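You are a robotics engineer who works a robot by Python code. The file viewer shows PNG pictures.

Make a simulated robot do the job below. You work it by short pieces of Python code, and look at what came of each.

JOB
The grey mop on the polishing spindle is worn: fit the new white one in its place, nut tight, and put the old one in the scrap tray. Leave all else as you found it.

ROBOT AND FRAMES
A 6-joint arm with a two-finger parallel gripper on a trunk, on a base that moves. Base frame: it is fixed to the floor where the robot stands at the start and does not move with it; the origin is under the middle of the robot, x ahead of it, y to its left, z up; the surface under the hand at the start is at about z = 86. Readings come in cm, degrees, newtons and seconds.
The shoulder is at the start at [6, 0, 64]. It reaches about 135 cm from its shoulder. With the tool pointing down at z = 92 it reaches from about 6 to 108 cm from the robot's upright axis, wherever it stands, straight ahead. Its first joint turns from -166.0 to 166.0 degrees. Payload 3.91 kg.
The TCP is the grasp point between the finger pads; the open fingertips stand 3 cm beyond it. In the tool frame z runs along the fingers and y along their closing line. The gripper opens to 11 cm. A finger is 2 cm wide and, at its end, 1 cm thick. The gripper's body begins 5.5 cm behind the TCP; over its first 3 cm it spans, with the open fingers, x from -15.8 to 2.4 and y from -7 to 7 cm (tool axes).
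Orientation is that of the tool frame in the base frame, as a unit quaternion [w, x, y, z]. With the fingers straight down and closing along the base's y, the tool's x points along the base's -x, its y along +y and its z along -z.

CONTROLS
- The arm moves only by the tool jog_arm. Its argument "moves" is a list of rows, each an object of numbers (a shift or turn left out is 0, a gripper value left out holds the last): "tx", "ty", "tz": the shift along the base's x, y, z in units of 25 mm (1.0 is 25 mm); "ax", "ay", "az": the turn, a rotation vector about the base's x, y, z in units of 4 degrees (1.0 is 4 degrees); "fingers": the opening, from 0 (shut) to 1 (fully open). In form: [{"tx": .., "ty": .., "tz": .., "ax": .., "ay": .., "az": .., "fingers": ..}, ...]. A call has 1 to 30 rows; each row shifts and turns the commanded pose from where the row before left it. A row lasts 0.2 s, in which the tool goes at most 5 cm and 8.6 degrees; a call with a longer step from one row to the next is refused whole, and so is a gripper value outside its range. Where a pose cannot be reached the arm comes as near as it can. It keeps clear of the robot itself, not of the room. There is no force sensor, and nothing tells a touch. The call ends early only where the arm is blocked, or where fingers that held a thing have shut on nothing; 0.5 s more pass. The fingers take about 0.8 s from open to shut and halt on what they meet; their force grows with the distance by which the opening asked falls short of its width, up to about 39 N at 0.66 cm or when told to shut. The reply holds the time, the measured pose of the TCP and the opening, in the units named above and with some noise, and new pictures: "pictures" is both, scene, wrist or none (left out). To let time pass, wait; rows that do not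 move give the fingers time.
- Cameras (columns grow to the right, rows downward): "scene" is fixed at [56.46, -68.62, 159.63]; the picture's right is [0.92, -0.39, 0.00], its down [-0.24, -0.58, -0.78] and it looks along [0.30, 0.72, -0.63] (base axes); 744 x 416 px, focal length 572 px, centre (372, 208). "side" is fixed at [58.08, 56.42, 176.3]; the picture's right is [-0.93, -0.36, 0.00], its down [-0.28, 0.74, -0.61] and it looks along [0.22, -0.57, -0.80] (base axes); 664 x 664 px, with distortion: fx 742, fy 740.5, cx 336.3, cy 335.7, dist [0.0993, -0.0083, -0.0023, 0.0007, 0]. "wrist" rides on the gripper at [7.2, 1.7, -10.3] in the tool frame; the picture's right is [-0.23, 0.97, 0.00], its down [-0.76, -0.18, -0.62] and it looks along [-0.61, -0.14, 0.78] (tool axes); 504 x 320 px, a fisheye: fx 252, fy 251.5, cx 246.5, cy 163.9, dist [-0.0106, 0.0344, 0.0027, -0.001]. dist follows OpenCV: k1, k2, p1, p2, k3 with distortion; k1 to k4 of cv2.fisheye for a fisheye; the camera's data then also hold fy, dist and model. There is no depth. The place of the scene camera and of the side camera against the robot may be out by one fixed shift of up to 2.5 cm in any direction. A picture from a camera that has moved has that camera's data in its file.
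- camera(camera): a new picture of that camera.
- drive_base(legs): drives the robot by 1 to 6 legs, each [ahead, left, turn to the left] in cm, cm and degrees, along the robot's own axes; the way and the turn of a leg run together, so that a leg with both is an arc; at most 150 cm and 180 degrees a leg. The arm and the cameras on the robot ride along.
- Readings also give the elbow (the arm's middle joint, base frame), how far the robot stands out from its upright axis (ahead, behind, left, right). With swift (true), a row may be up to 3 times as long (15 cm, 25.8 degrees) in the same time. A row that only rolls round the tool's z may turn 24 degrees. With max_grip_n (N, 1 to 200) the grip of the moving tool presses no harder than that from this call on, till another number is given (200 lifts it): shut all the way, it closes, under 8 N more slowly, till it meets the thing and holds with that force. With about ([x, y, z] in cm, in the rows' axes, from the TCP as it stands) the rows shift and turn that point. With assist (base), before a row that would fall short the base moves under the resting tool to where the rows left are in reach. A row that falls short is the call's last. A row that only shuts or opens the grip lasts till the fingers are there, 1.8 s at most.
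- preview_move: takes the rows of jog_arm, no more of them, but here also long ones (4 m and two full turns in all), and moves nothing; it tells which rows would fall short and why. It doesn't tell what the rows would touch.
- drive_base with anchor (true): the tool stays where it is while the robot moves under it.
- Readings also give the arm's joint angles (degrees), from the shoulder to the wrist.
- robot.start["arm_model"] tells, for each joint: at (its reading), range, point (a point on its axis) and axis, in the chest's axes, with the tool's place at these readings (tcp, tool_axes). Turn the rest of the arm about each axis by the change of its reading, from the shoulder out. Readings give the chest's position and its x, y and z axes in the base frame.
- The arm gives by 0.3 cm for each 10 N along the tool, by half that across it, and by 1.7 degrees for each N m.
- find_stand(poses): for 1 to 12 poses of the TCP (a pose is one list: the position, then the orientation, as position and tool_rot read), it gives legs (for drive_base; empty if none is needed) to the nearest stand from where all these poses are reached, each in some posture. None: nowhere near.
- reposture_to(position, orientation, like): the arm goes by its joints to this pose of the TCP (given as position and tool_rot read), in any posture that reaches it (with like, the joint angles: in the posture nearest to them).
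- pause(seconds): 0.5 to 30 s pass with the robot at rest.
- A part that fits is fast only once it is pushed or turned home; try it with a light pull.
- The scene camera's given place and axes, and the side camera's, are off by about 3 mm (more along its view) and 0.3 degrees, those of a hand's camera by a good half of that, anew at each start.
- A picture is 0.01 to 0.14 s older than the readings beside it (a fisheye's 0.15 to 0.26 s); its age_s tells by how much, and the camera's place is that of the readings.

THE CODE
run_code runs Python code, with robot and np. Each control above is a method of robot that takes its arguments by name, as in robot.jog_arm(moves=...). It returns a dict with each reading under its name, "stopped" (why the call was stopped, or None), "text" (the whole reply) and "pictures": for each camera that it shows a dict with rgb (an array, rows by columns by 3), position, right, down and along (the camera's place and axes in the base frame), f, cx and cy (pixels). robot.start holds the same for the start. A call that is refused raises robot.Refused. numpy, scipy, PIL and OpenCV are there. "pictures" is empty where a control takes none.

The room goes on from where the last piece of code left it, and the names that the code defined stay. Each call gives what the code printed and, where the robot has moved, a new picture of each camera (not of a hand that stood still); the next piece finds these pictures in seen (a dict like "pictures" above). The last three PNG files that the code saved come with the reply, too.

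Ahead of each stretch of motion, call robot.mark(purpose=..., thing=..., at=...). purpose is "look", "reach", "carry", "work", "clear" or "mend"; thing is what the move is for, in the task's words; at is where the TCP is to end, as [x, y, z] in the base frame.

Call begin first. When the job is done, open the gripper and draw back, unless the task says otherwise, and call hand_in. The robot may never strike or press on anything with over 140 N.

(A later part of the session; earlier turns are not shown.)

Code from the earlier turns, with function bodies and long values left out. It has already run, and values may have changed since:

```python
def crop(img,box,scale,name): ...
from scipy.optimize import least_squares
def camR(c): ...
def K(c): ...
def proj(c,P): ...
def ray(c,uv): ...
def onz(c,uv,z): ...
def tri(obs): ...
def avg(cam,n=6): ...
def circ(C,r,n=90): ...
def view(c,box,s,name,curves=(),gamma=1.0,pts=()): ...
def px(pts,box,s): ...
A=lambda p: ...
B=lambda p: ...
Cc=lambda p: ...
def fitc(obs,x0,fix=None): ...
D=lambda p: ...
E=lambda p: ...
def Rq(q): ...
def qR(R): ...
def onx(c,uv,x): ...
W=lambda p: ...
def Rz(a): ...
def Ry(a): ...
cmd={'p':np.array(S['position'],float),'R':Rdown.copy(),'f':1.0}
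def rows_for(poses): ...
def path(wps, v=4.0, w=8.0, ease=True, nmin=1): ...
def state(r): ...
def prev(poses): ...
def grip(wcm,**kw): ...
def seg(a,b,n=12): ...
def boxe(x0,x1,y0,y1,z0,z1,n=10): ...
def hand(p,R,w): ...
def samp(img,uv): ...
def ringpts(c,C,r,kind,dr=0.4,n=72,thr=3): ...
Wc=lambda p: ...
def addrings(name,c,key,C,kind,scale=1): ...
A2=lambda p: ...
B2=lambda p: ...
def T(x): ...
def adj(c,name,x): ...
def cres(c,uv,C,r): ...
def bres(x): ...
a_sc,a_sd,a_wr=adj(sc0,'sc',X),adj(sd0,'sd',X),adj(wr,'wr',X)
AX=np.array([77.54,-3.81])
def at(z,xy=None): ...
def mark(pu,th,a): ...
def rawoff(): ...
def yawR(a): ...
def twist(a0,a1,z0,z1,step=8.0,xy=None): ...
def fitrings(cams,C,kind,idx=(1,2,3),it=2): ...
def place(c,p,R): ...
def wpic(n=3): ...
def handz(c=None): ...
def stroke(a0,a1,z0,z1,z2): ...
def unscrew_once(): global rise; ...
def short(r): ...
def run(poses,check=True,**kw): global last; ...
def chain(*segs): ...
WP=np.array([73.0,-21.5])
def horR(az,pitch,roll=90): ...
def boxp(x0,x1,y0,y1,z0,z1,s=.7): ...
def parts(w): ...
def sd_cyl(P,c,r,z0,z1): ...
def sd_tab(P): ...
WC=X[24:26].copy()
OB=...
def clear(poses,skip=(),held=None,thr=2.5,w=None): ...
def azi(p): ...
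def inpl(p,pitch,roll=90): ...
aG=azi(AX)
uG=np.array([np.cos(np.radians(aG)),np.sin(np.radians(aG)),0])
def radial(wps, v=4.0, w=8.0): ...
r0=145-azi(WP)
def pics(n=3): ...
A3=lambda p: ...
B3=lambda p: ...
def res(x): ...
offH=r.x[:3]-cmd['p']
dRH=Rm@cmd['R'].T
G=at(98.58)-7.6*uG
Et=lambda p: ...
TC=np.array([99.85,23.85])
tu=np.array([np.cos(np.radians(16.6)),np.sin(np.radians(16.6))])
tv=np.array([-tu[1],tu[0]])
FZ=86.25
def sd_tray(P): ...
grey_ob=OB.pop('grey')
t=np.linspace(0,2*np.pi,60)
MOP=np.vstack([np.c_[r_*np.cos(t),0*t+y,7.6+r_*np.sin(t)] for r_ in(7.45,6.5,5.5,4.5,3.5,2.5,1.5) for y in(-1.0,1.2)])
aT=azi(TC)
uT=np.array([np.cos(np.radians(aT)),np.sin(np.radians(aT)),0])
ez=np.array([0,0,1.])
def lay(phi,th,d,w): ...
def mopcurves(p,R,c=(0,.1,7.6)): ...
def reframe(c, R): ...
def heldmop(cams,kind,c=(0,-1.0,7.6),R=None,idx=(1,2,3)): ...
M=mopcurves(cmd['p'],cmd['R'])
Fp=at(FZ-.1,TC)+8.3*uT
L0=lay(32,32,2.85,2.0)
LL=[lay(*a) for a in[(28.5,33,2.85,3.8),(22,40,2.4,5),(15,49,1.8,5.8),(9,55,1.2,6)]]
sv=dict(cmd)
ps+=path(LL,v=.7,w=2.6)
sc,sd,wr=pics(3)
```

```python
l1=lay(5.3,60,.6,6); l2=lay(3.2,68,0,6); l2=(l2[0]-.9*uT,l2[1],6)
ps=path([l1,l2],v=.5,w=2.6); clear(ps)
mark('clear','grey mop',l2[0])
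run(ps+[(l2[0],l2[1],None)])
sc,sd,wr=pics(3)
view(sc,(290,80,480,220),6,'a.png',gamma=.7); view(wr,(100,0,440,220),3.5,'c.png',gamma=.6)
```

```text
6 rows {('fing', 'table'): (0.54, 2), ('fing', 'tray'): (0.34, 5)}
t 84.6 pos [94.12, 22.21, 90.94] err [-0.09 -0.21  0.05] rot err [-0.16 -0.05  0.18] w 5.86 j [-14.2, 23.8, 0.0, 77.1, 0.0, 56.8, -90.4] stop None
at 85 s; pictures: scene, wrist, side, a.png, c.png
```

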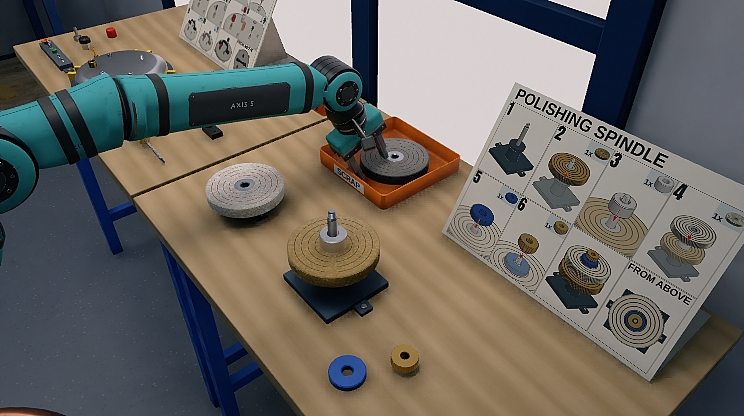

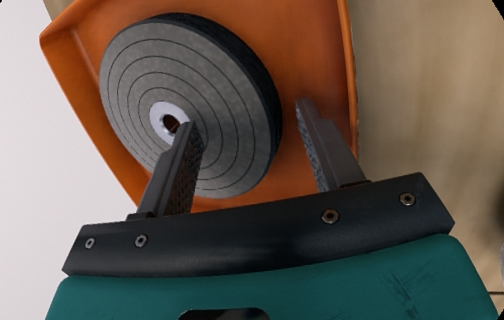

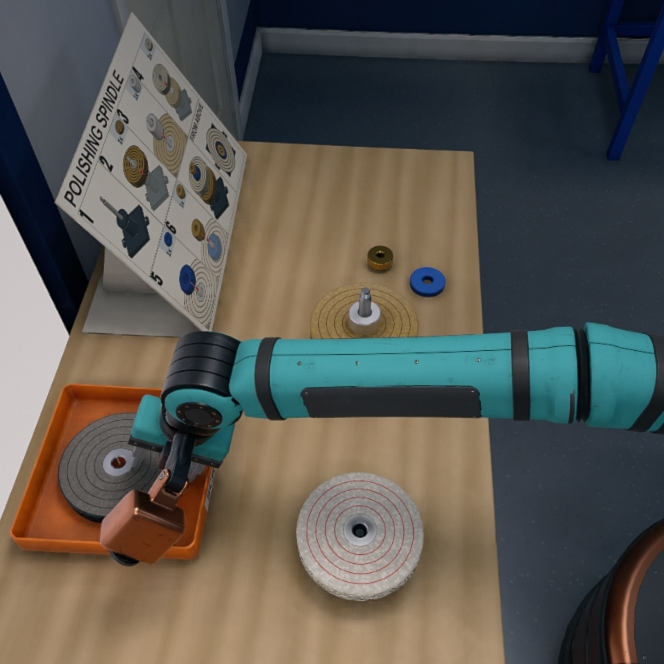

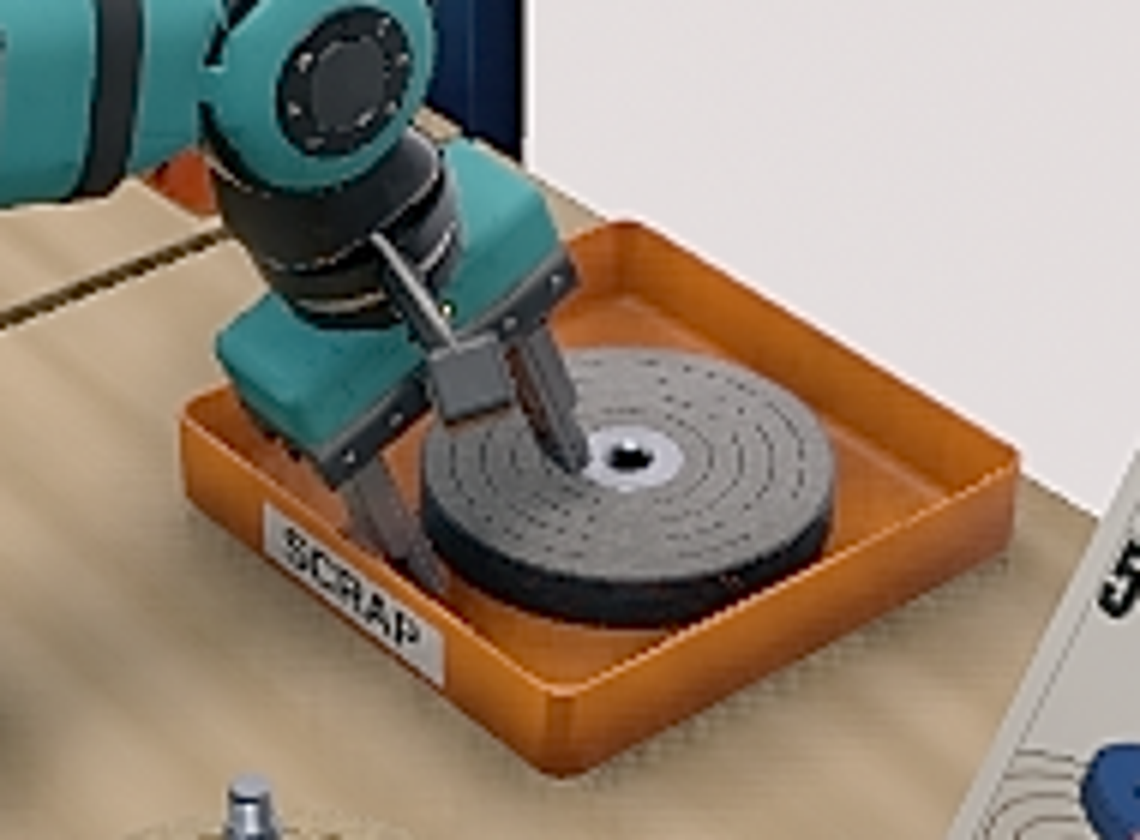

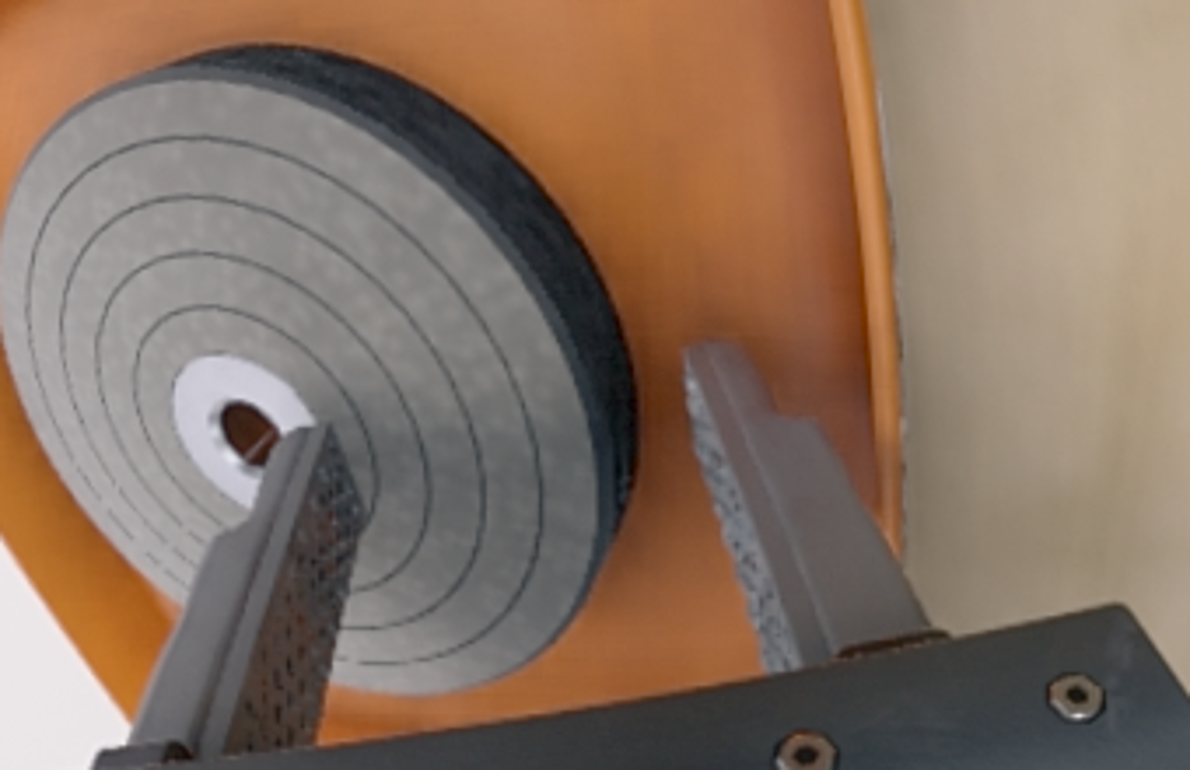

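```python
print(fitrings([sc,sd],at(91.1,WC),'red',idx=(0,1,2,3)))
Wfit=fitrings([sc,sd],at(91.1,WC),'red',idx=(0,1,2,3))[0]; WC=Wfit[:2]
print(fitrings([sc,sd],at(95.1),'dark'))
OB['old']=lambda P:sd_cyl(P,np.array([100.6,23.6]),7.5,86.2,88.4)
aW=azi(WC); uW=np.array([np.cos(np.radians(aW)),np.sin(np.radians(aW)),0])
GW=at(91.4,WC)-7.4*uW
zt=cmd['R'][:,2]
psW=radial([(cmd['p'],68,90,6),(cmd['p']+[0,0,4.5]-1.0*uT,66,90,6),((84,22,101),52,90,5.6),((66,20,100.5),25,90,5.4),(at(96.5,WC)-12.4*uW,10,90,5.4),(at(92.2,WC)-12*uW,7,90,5.4)],v=4,w=7)
clear(psW);prev(psW);print(aW)
```

```text
(array([68.65, 22.73, 91.05]), 514, np.float64(0.13920142039687802))
(array([77.53, -3.81, 95.02]), 314, np.float64(0.1215555251978161))
14 rows {('fing', 'table'): (2.01, 13), ('fing', 'tray'): (0.95, 0), ('fing', 'old'): (0.92, 0), ('fing', 'white'): (1.85, 13), ('rail', 'table'): (1.84, 13)}
every row is in reach
19.970516221685898
at 85 s; pictures: scene, wrist, side
```

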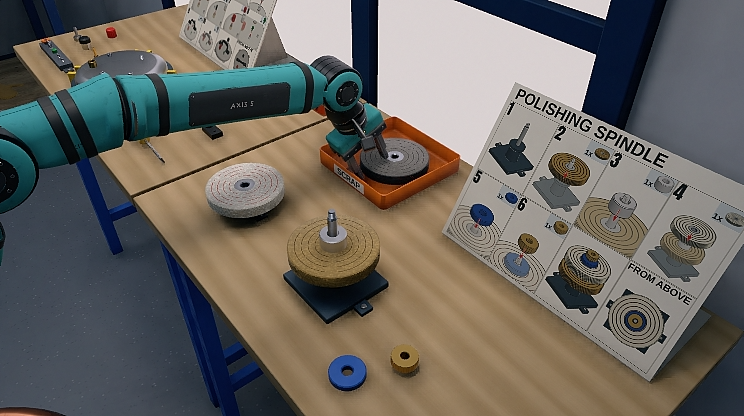

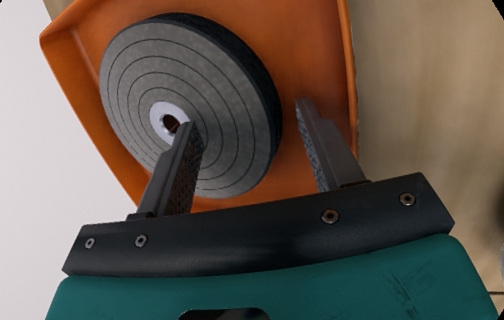

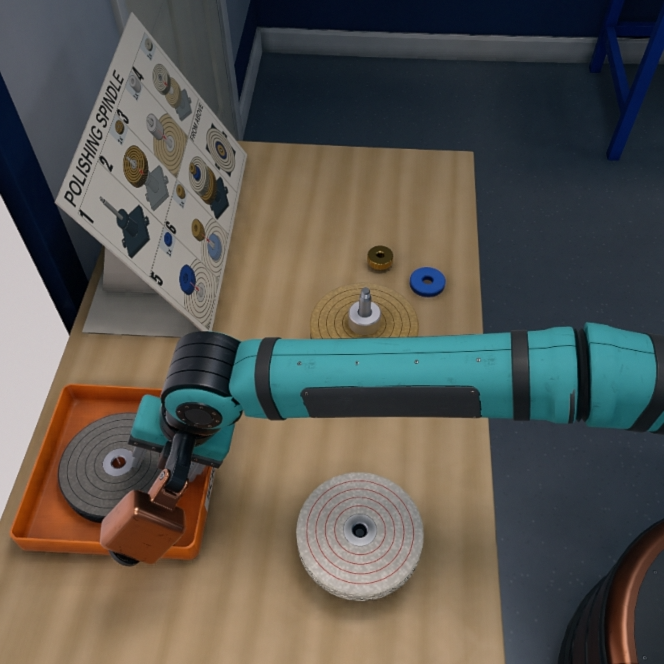

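```python
psW=radial([(cmd['p'],68,90,6),(cmd['p']+[0,0,4.5]-.8*uT,67,90,6),((84,22,101),52,90,5.6),((66,20,101),25,90,5.4),(at(96.5,WC)-12.8*uW,10,90,5.4),(at(92.2,WC)-12*uW,7,90,5.4)],v=3.4,w=7)
clear(psW)
mark('reach','white mop',GW)
run(psW+[(psW[-1][0],psW[-1][1],None)])
sc,sd,wr=pics(4); V6=(sc,sd,wr,last,dict(cmd))
Rm=Rq(last['tool_rot'])
H=hand(cmd['p'],Rm,last['width'])[:2]+[boxe(-2.27,2.27,-5.4,5.4,-7.33,-5.5,6)@Rm.T+cmd['p']]
view(wr,(140,0,480,230),3.6,'a.png',[circ(at(z,WC),7.45,160) for z in(91.05,89.05)]+[circ(at(85.9,WC),5.5,160)],gamma=.55)
view(sc,(120,160,270,280),8,'b.png',H,gamma=.55)
view(sd,(400,460,560,600),7,'c.png',H,gamma=.55)
```

```text
16 rows {('fing', 'table'): (2.01, 15), ('fing', 'tray'): (0.86, 0), ('fing', 'old'): (0.79, 0), ('fing', 'white'): (1.85, 15), ('rail', 'table'): (1.84, 15)}
t 89.0 pos [57.16, 18.37, 92.53] err [-0.21 -0.26  0.33] rot err [-0.28 -0.23  0.31] w 5.53 j [-19.6, -18.2, 0.0, 142.0, -1.2, -27.0, -89.3] stop None
at 89 s; pictures: scene, wrist, side, a.png, b.png, c.png
```

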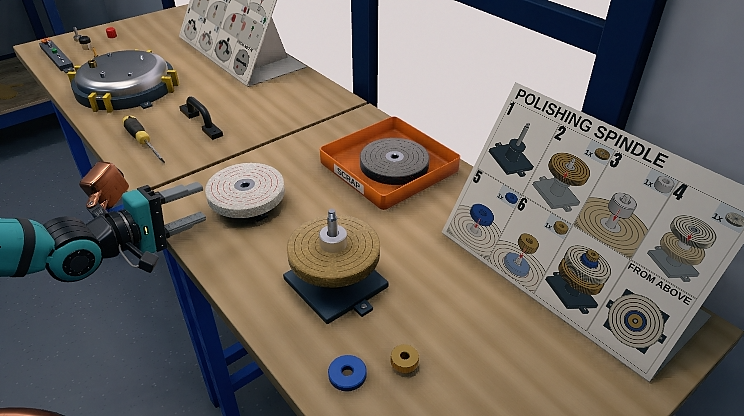

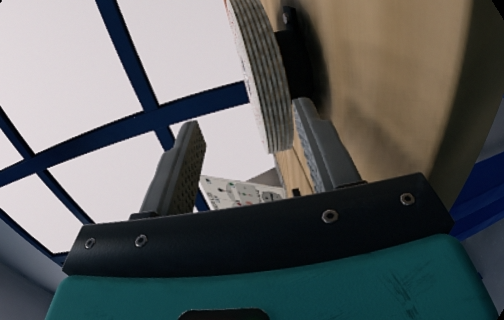

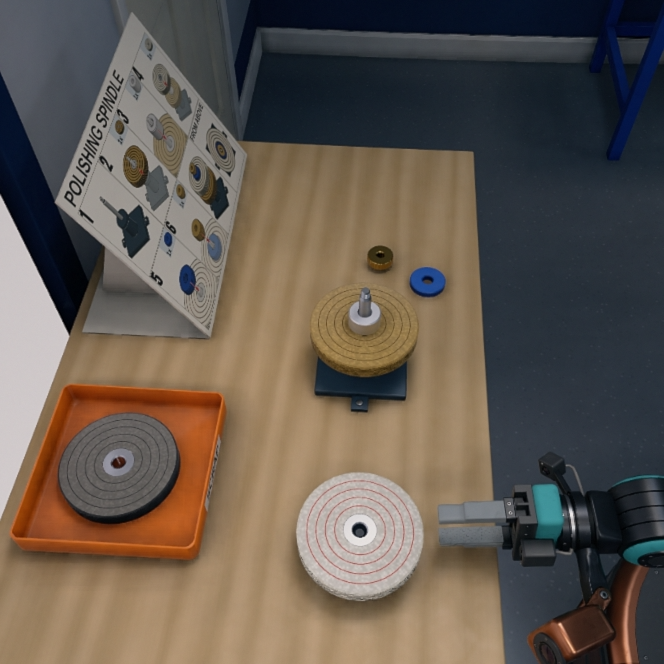

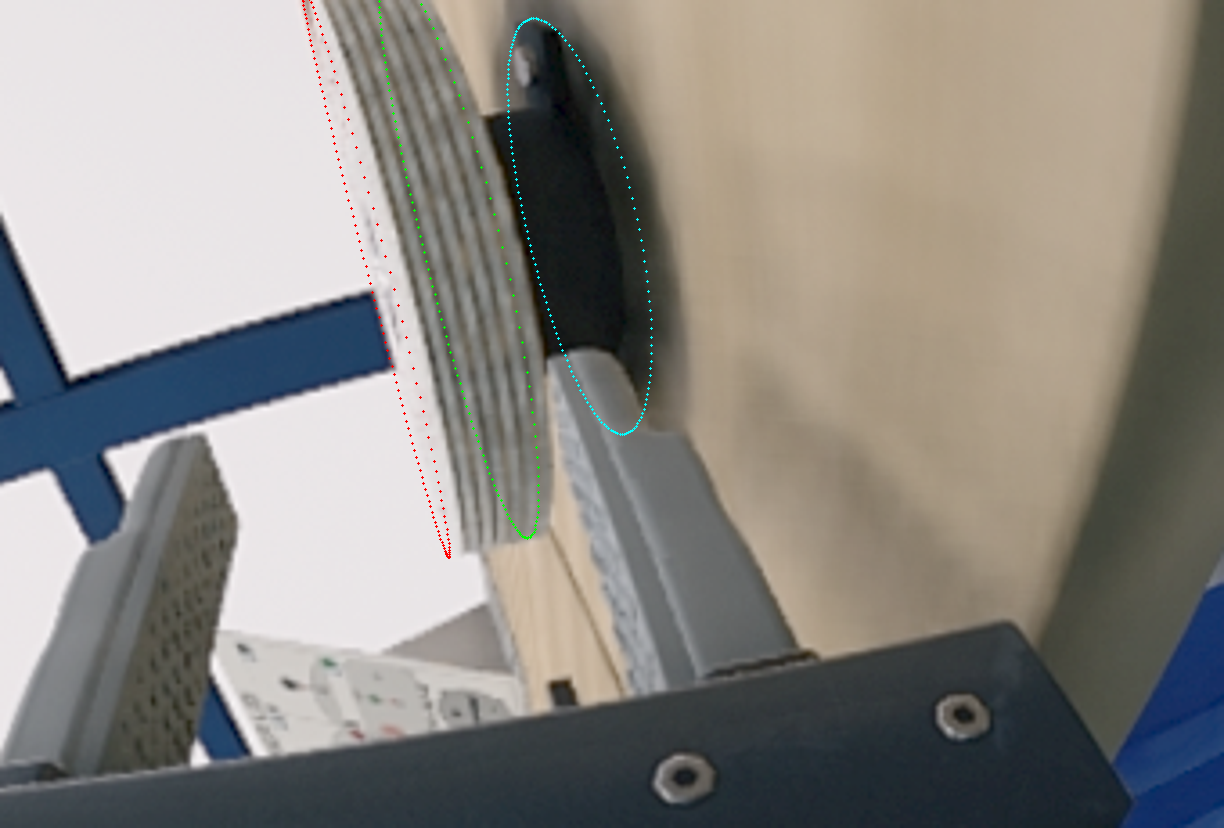

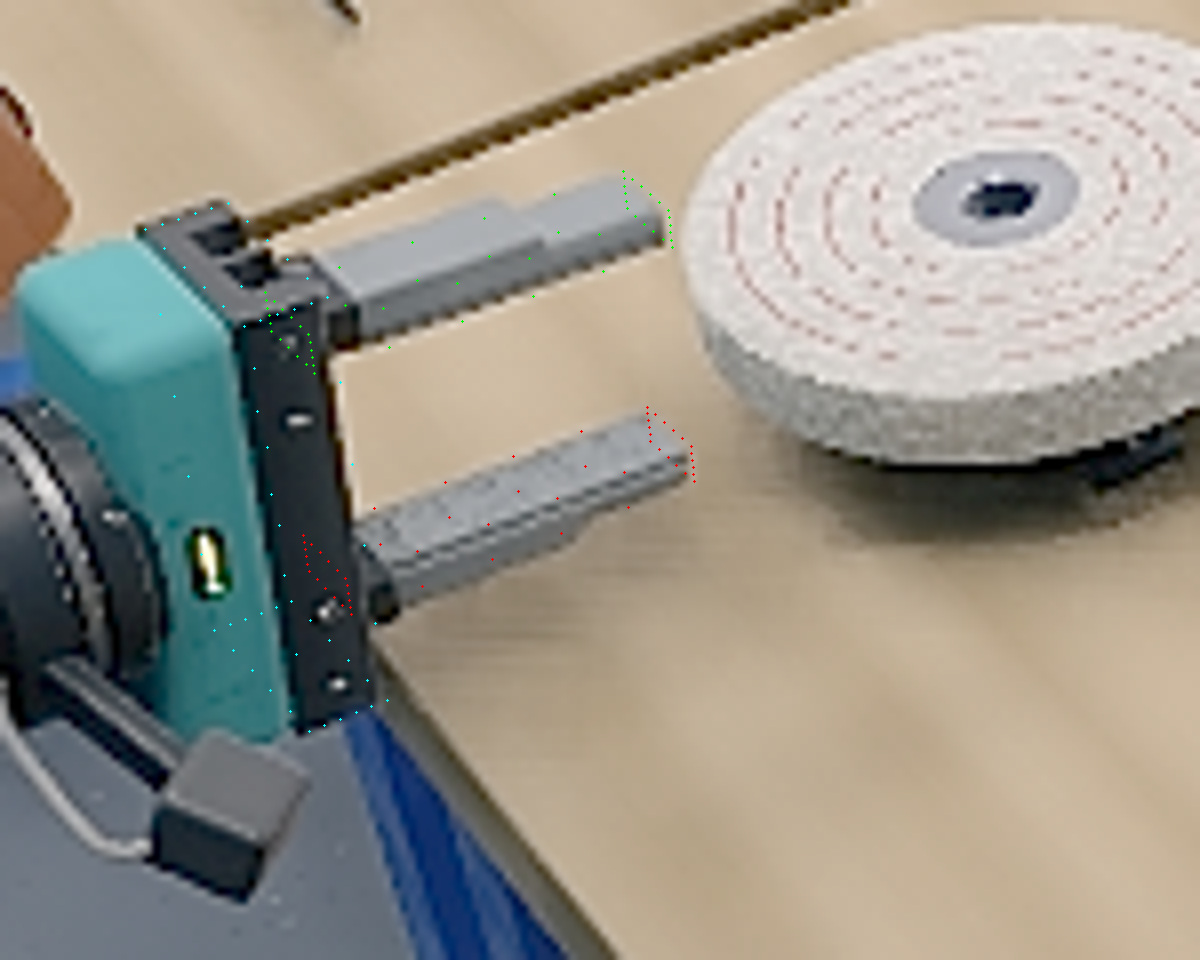

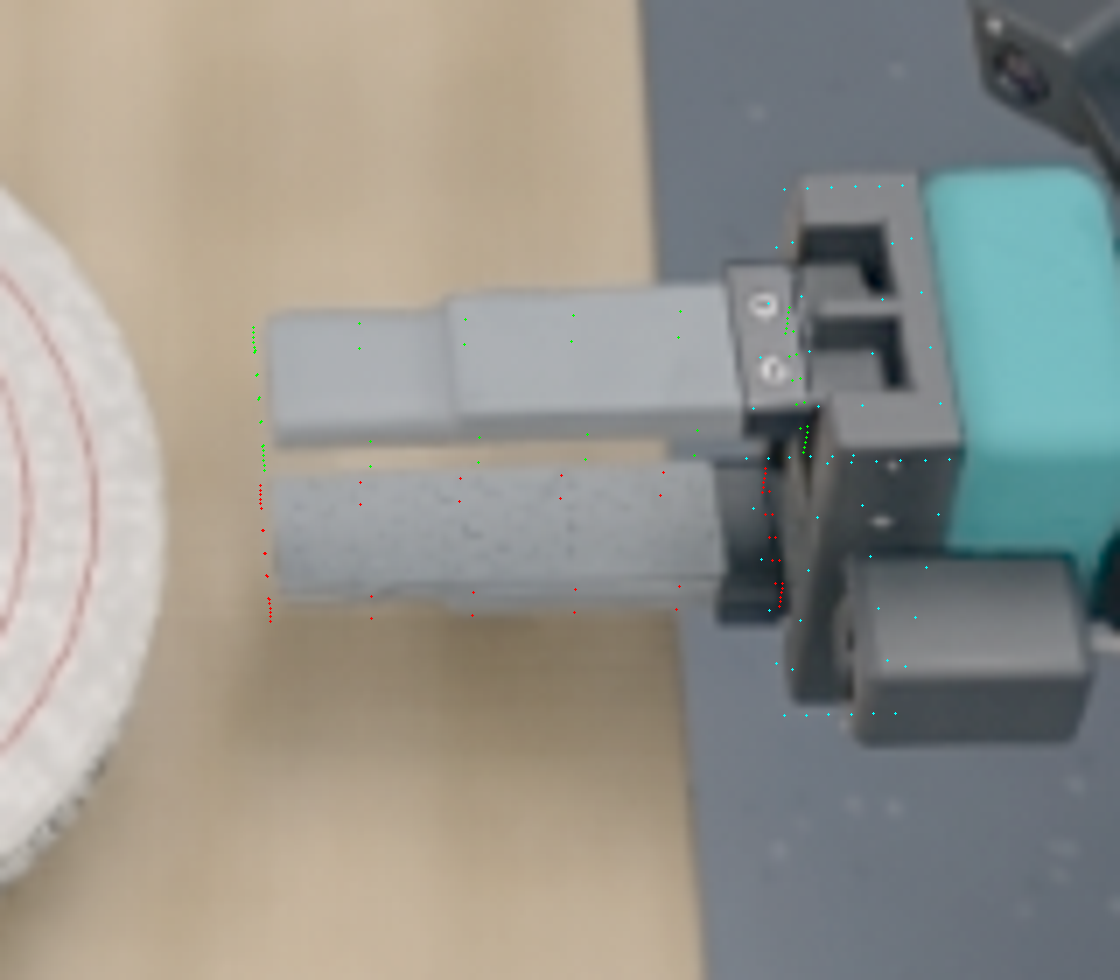

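```python
A4=lambda p:px(p,(120,160),8);B4=lambda p:px(p,(400,460),7);W4=lambda p:px(p,(140,0),3.6)
a,b,z0,z1=2.27,5.4,-5.5,-7.33;h=last['width']/2+.05
def res(x):
    P1=np.array([(a,-b,z1),(-a,-b,z1),(-a,-b,z0),(a,b,z1),(a,b,z0),(-1,h,3),(1,-h,3)])@Rm.T+x[:3]
    P2=np.array([(a,-b,z0),(a,-b,z1),(-a,-b,z0),(-a,-b,z1),(-a,b,z0),(1,h,3),(-1,-h,3)])@Rm.T+x[:3]
    return np.r_[(proj(sc,P1)-A4([(235,328),(140,230),(222,202),(296,733),(378,703),(640,408),(665,243)])).ravel(),(proj(sd,P2)-B4([(800,175),(917,172),(845,449),(962,446),(795,702),(276,474),(277,445)])).ravel()]
r=least_squares(res,cmd['p']);print(r.x,r.x-cmd['p'],np.std(r.fun))
w2=place(wr,r.x,Rm)
view(w2,(200,0,380,170),7,'a.png',[circ(at(z,WC),7.45,160) for z in(91.0,89.0)]+[circ(at(85.9,WC),3.3,90),circ(at(88.9,WC),3.3,90)],gamma=.4)
print('table z by tab',tri([(a_sc,A((110,790))),(a_sd,B((772,1050)))]))
print('washer top',tri([(sc,(347.3,371.2)),(sd,(427.3,279.3))]))
```

```text
[57.23 18.4  92.42] [-0.14 -0.23  0.22] 0.3592949499355589
table z by tab (array([69.62,  0.45, 86.05]), [array([ 0.14, -0.05]), array([0.17, 0.07])])
washer top (array([ 72.95, -21.74,  86.8 ]), [array([ 0.13, -0.06]), array([0.11, 0.05])])
at 89 s; pictures: a.png
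```

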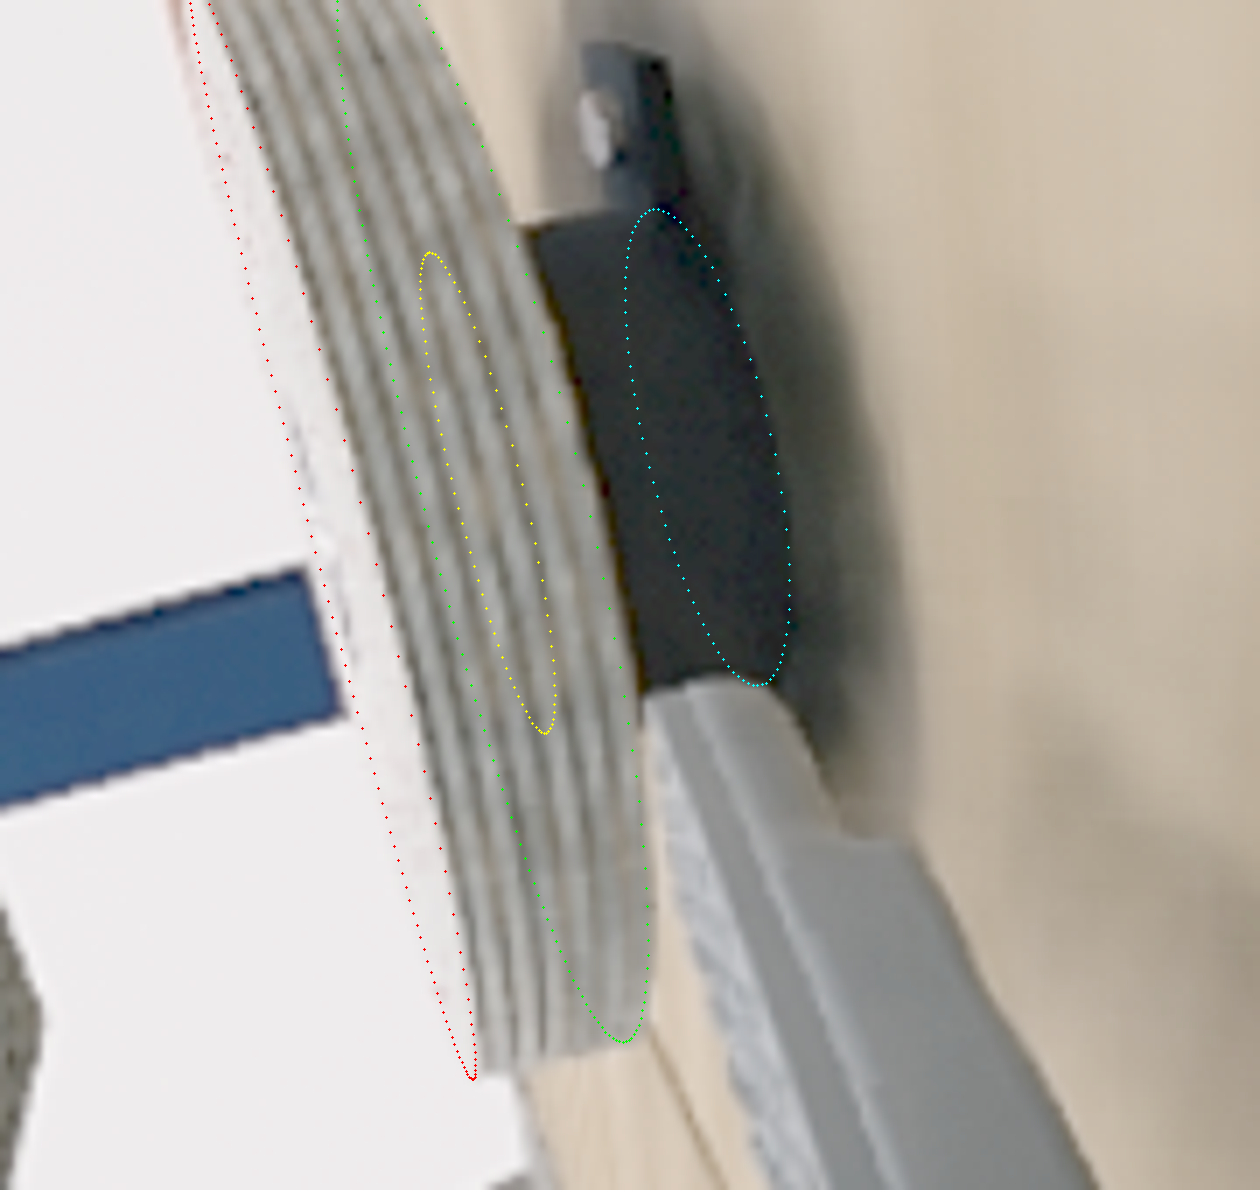

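```python
offW=r.x-cmd['p']; cmd['p']=r.x.copy()
TZ=85.85; OB['stand']=lambda P:sd_cyl(P,WC,3.3,85,88.9); OB['white']=lambda P:sd_cyl(P,WC,7.45,88.9,91.0)
GW=at(91.15,WC)-7.5*uW
ps=path([(at(91.35,WC)-10.6*uW,horR(aW,6.3),None),(GW,horR(aW,6.2),None)],v=1.0); clear(ps)
mark('reach','white mop',GW)
run(ps)
wr=wpic(); view(wr,(140,0,480,230),3.6,'a.png',[circ(at(z,WC),7.45,160) for z in(91.0,88.9)]+[circ(at(85.85,WC),3.3,90)],gamma=.55)
grip(0,max_grip_n=7.5)
sc,sd,wr=pics(3)
view(wr,(140,0,480,230),3.6,'b.png',mopcurves(cmd['p'],cmd['R'],(0,0,7.6))+[circ(at(85.85,WC),3.3,90)],gamma=.55)
print(heldmop([sc,sd],'red',idx=(0,1,2,3)))
```

```text
7 rows {('rail', 'table'): (0.43, 6), ('fing', 'table'): (1.06, 6), ('fing', 'white'): (0.5, 6), ('prot', 'table'): (2.19, 6), ('fing', 'stand'): (1.51, 6)}
t 90.9 pos [61.7, 20.26, 91.14] err [ 0.1   0.09 -0.01] rot err [-0.3   0.04  0.23] w 5.53 j [-19.9, -11.8, 0.0, 139.1, -0.5, -31.2, -89.9] stop None
t 93.7 pos [61.73, 20.25, 91.19] err [0.13 0.08 0.04] rot err [0.1  0.05 0.15] w 2.26 j [-19.9, -11.8, 0.0, 139.1, -0.5, -31.3, -89.5] stop None
(array([68.9 , 22.82, 91.36]), array([0.1 , 0.04, 0.04]), 495, np.float64(0.16515242264017774))
at 94 s; pictures: scene, wrist, side, a.png, b.png
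```

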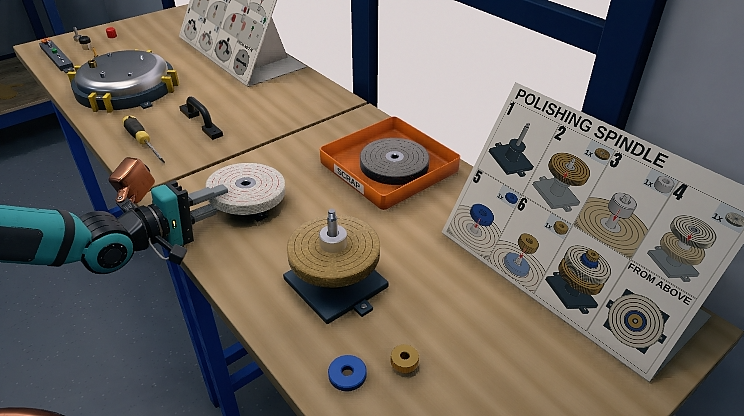

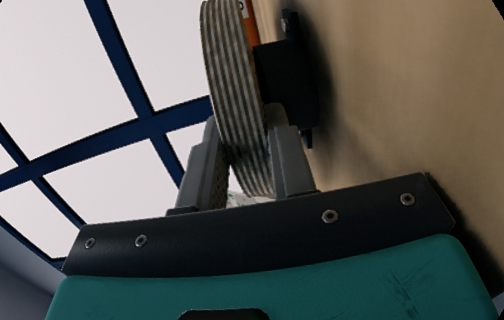

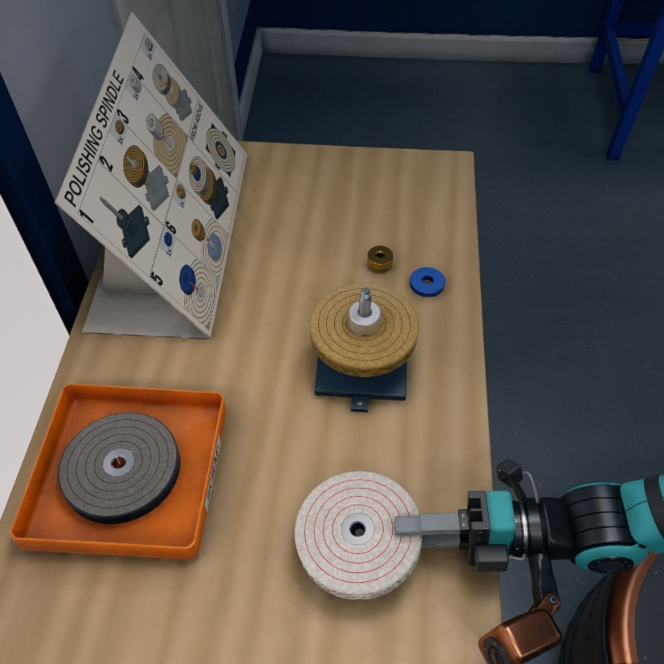

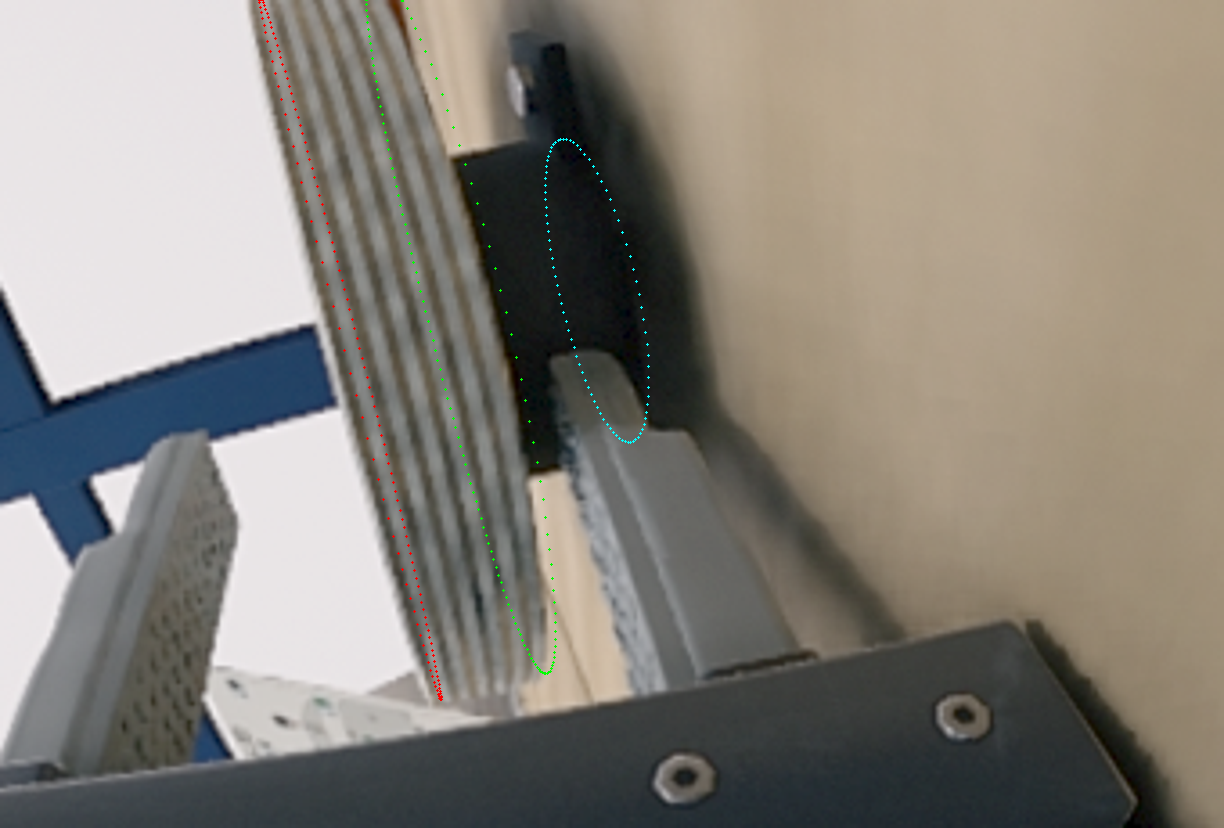

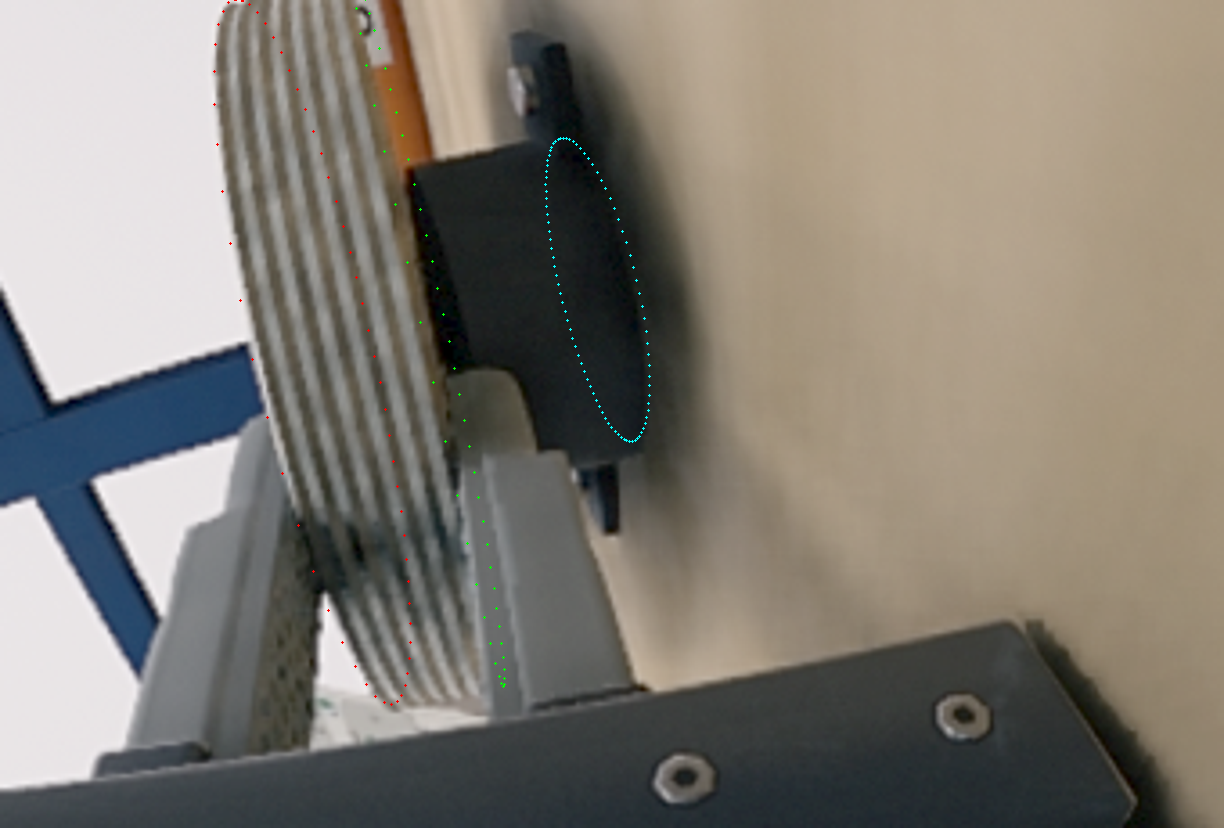

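```python
mark('carry','white mop',G)
grip(0,max_grip_n=200)
p1_=GW+[0,0,2.7]
ps=path([(p1_,None,None)],v=.7,ease=False)
sv=dict(cmd); cmd['p']=p1_
Gh=G+[0,0,5.6]+offW*[1,.5,.5]
ps+=radial([(p1_,6.2,90,0),(p1_+[.3,-.5,5],3,90,0),((65.5,13,104),0,90,0),((68.8,3,105.3),0,90,0),(Gh,0,90,0)],v=2.8,w=5)
cmd.update(sv)
wob=OB.pop('white'); clear(ps,held=MOP,w=2.2)
run(ps+[(ps[-1][0],ps[-1][1],None)])
sc,sd,wr=pics(5); V7=(sc,sd,wr,last,dict(cmd))
print(heldmop([sc,sd],'red',idx=(0,1,2,3)))
view(wr,(140,0,440,210),4,'a.png',mopcurves(cmd['p'],cmd['R'],(0,0,7.6))+[circ(at(102),.5,20)],gamma=.55)
```

```text
t 94.5 pos [61.75, 20.24, 91.08] err [ 0.15  0.07 -0.07] rot err [-0.19 -0.65  0.11] w 2.2 j [-19.9, -11.7, 0.0, 139.2, -0.4, -32.0, -90.1] stop None
17 rows {('rail', 'table'): (1.1, 0), ('fing', 'stand'): (1.54, 0), ('held', 'stand'): (0.54, 0), ('held', 'pin'): (1.3, 16)}
t 98.8 pos [70.07, -3.4, 104.14] err [ 0.26  0.12 -0.15] rot err [-0.17  0.18 -0.1 ] w 2.19 j [2.9, -12.5, 0.0, 127.1, 0.9, -24.7, -90.9] stop None
(array([ 77.42,  -3.76, 105.03]), array([ 0.02,  0.18, -0.25]), 526, np.float64(0.11418632128868292))
at 99 s; pictures: scene, wrist, side, a.png
```

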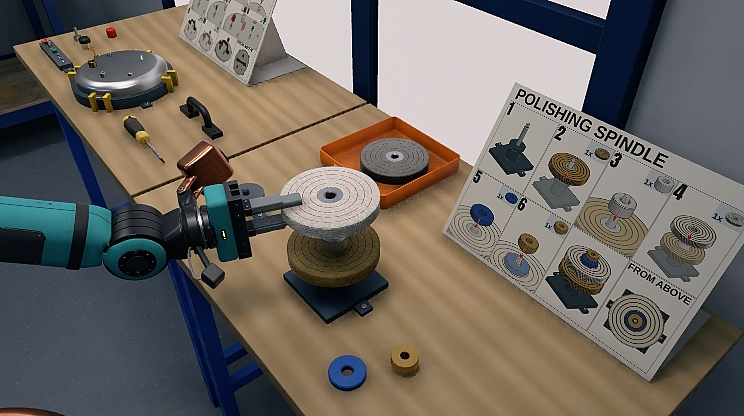

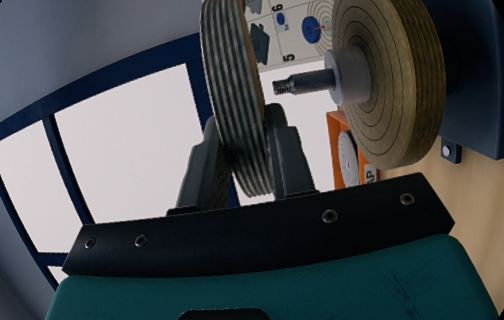

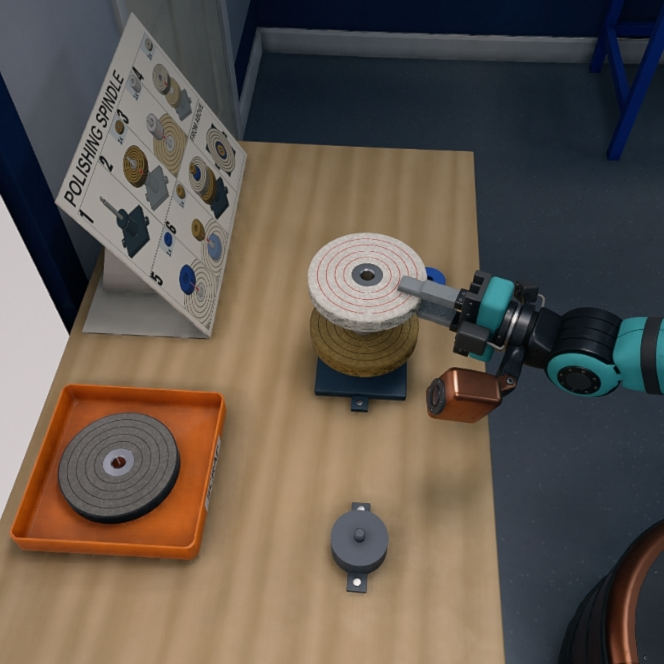

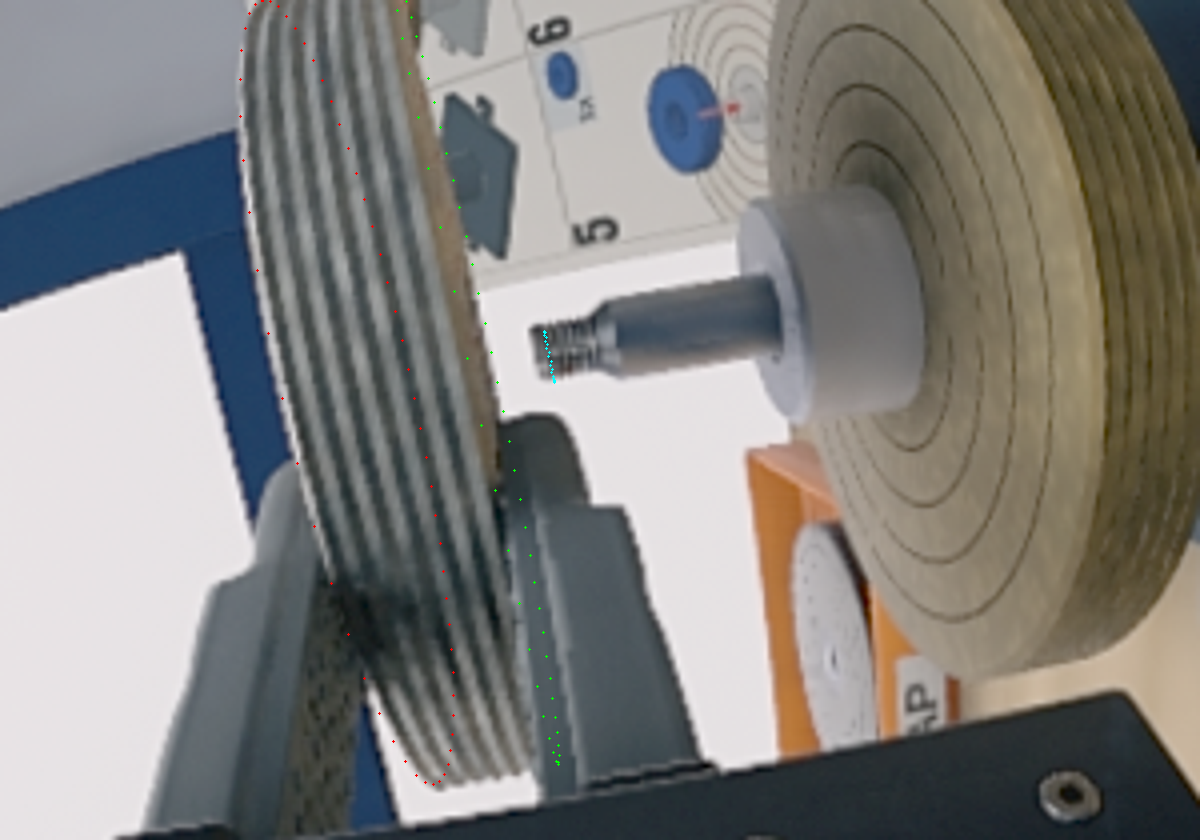

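```python
q=cmd['p']+[.14,-.05,0]
mark('carry','white mop',q-[0,0,5.45])
run(path([(q-[0,0,.6],None,None),(q-[0,0,3.0],None,None)],v=.5))
sc,sd,wr=pics(3)
hm=heldmop([sc,sd],'red',c=(0,-.75,7.6),idx=(0,1,2,3));print(hm)
if hm[0][2]<102.25:
    run(path([(q-[0,0,5.45],None,None)],v=.6))
    sc,sd,wr=pics(3)
    print(heldmop([sc,sd],'red',c=(0,-.75,7.6),idx=(0,1,2,3)))
view(wr,(140,0,440,210),4,'a.png',gamma=.55)
```

```text
t 100.8 pos [70.15, -3.41, 101.17] err [ 0.2   0.16 -0.12] rot err [-0.16  0.29  0.01] w 2.19 j [3.0, -11.2, 0.0, 129.3, 0.4, -28.0, -90.5] stop None
(array([ 77.49,  -3.79, 102.06]), array([-0.05,  0.2 ,  0.02]), 512, np.float64(0.11605348887136695))
t 102.5 pos [70.14, -3.38, 98.84] err [0.19 0.19 0.  ] rot err [-0.06  0.06 -0.1 ] w 2.19 j [2.9, -10.2, 0.0, 131.1, 0.7, -31.1, -90.7] stop None
(array([77.49, -3.8 , 99.77]), array([-0.05,  0.19,  0.18]), 523, np.float64(0.1223517249569179))
at 103 s; pictures: scene, wrist, side, a.png
```

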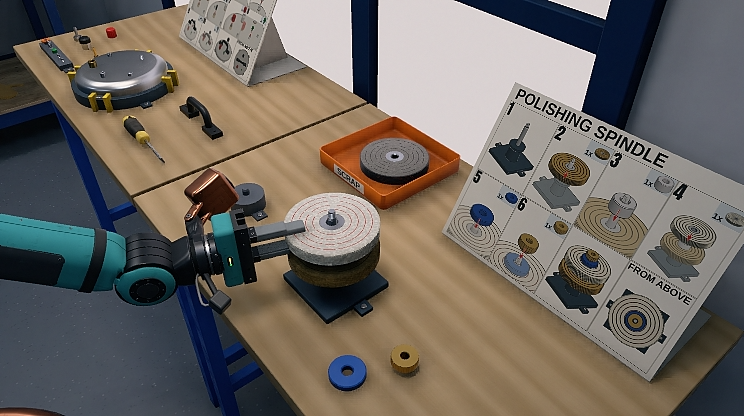

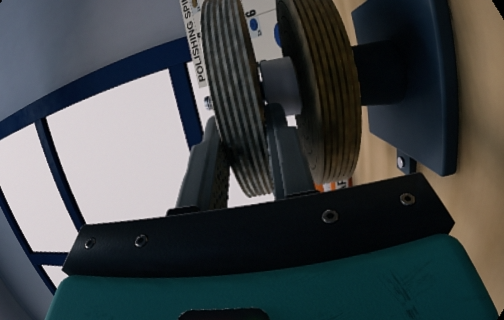

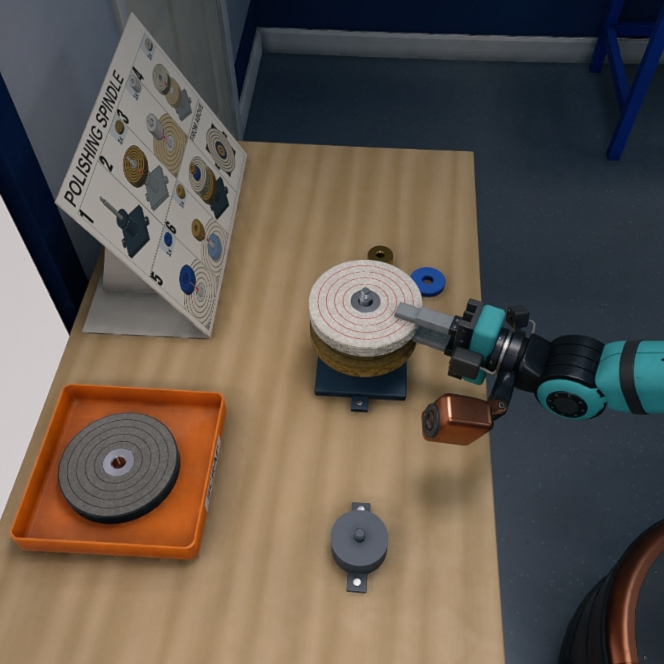

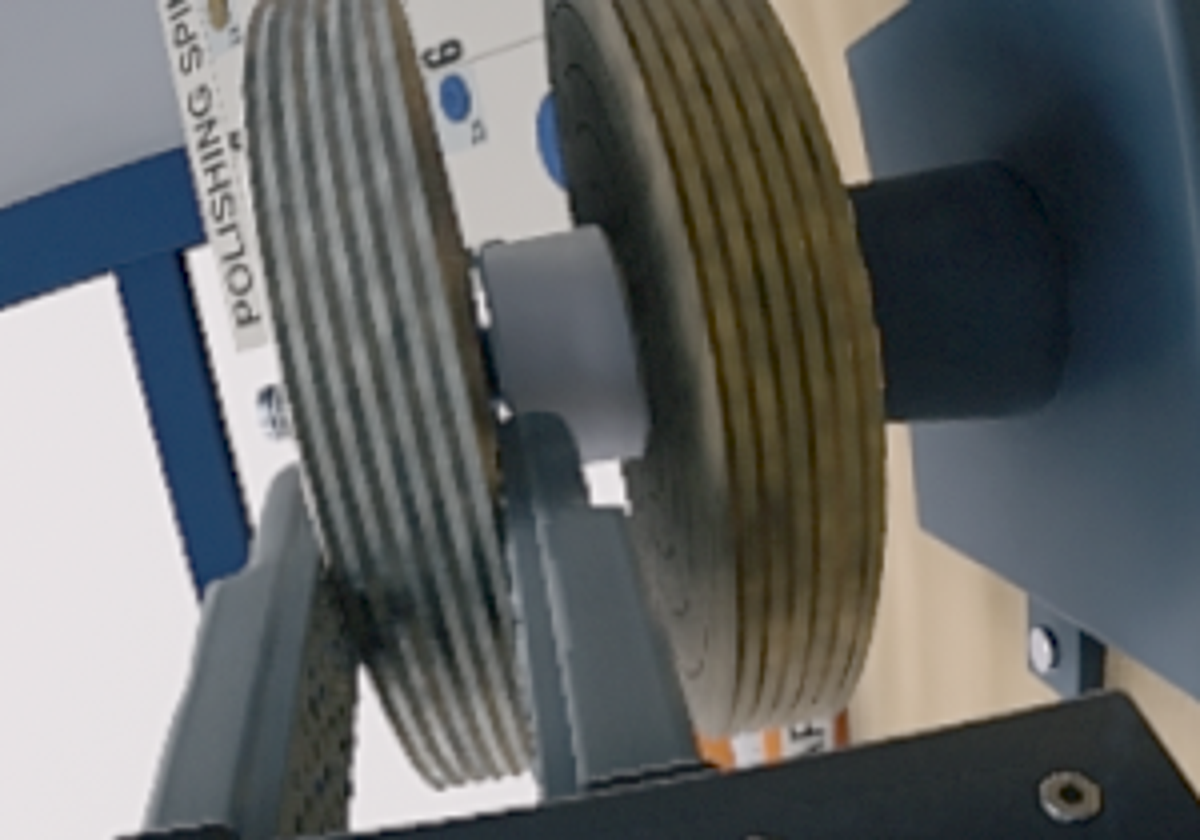

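```python
run([(cmd['p']-[0,0,.27],cmd['R'],None)])
mark('clear','white mop',cmd['p']-4.8*uG)
grip(3.3)
# back to the book-keeping used with the hand upright
Ro=horR(aG,0); Rfix=(dRH@Ro).T@Ro
cmd['p']=cmd['p']-offW-offH; cmd['R']=cmd['R']@Rfix
pb=cmd['p']-4.6*uG
OB['new']=grey_ob
run(path([(pb,None,None)],v=1.6,ease=False))
sc,sd,wr=pics(3); print(fitrings([sc,sd],at(99.6),'red',idx=(0,1,2,3)))
view(wr,(140,0,440,210),4,'a.png',gamma=.55)
ps=radial([(pb,0,90,3.3),(pb-1.5*uG+[0,-.5,.2],4,90,3.5),((63,-9,99.5),25,95,4.5),((67,-18,97.5),62,130,6.5),(at(93,WP),90,r0,7),(at(91,WP),90,r0,7)])
clear(ps);prev(ps)
```

```text
t 103.0 pos [70.07, -3.49, 98.69] err [0.12 0.08 0.12] rot err [-0.06  0.06  0.12] w 2.19 j [3.1, -10.1, 0.0, 131.2, 0.1, -31.3, -90.1] stop None
t 103.5 pos [70.14, -3.49, 98.57] err [0.19 0.08 0.  ] rot err [-0.06  0.06  0.12] w 3.26 j [3.1, -10.0, 0.0, 131.3, 0.0, -31.4, -90.1] stop None
t 104.8 pos [65.62, -3.26, 98.43] err [-0.03 -0.04 -0.24] rot err [0.47 0.33 0.03] w 3.26 j [3.1, -14.5, 0.0, 135.2, 0.0, -30.8, -90.1] stop None
(array([77.49, -3.81, 99.62]), 541, np.float64(0.11556138823616964))
17 rows {('fing', 'table'): (2.15, 16), ('fing', 'washer'): (1.22, 16)}
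every row is in reach
at 105 s; pictures: scene, wrist, side, a.png
```

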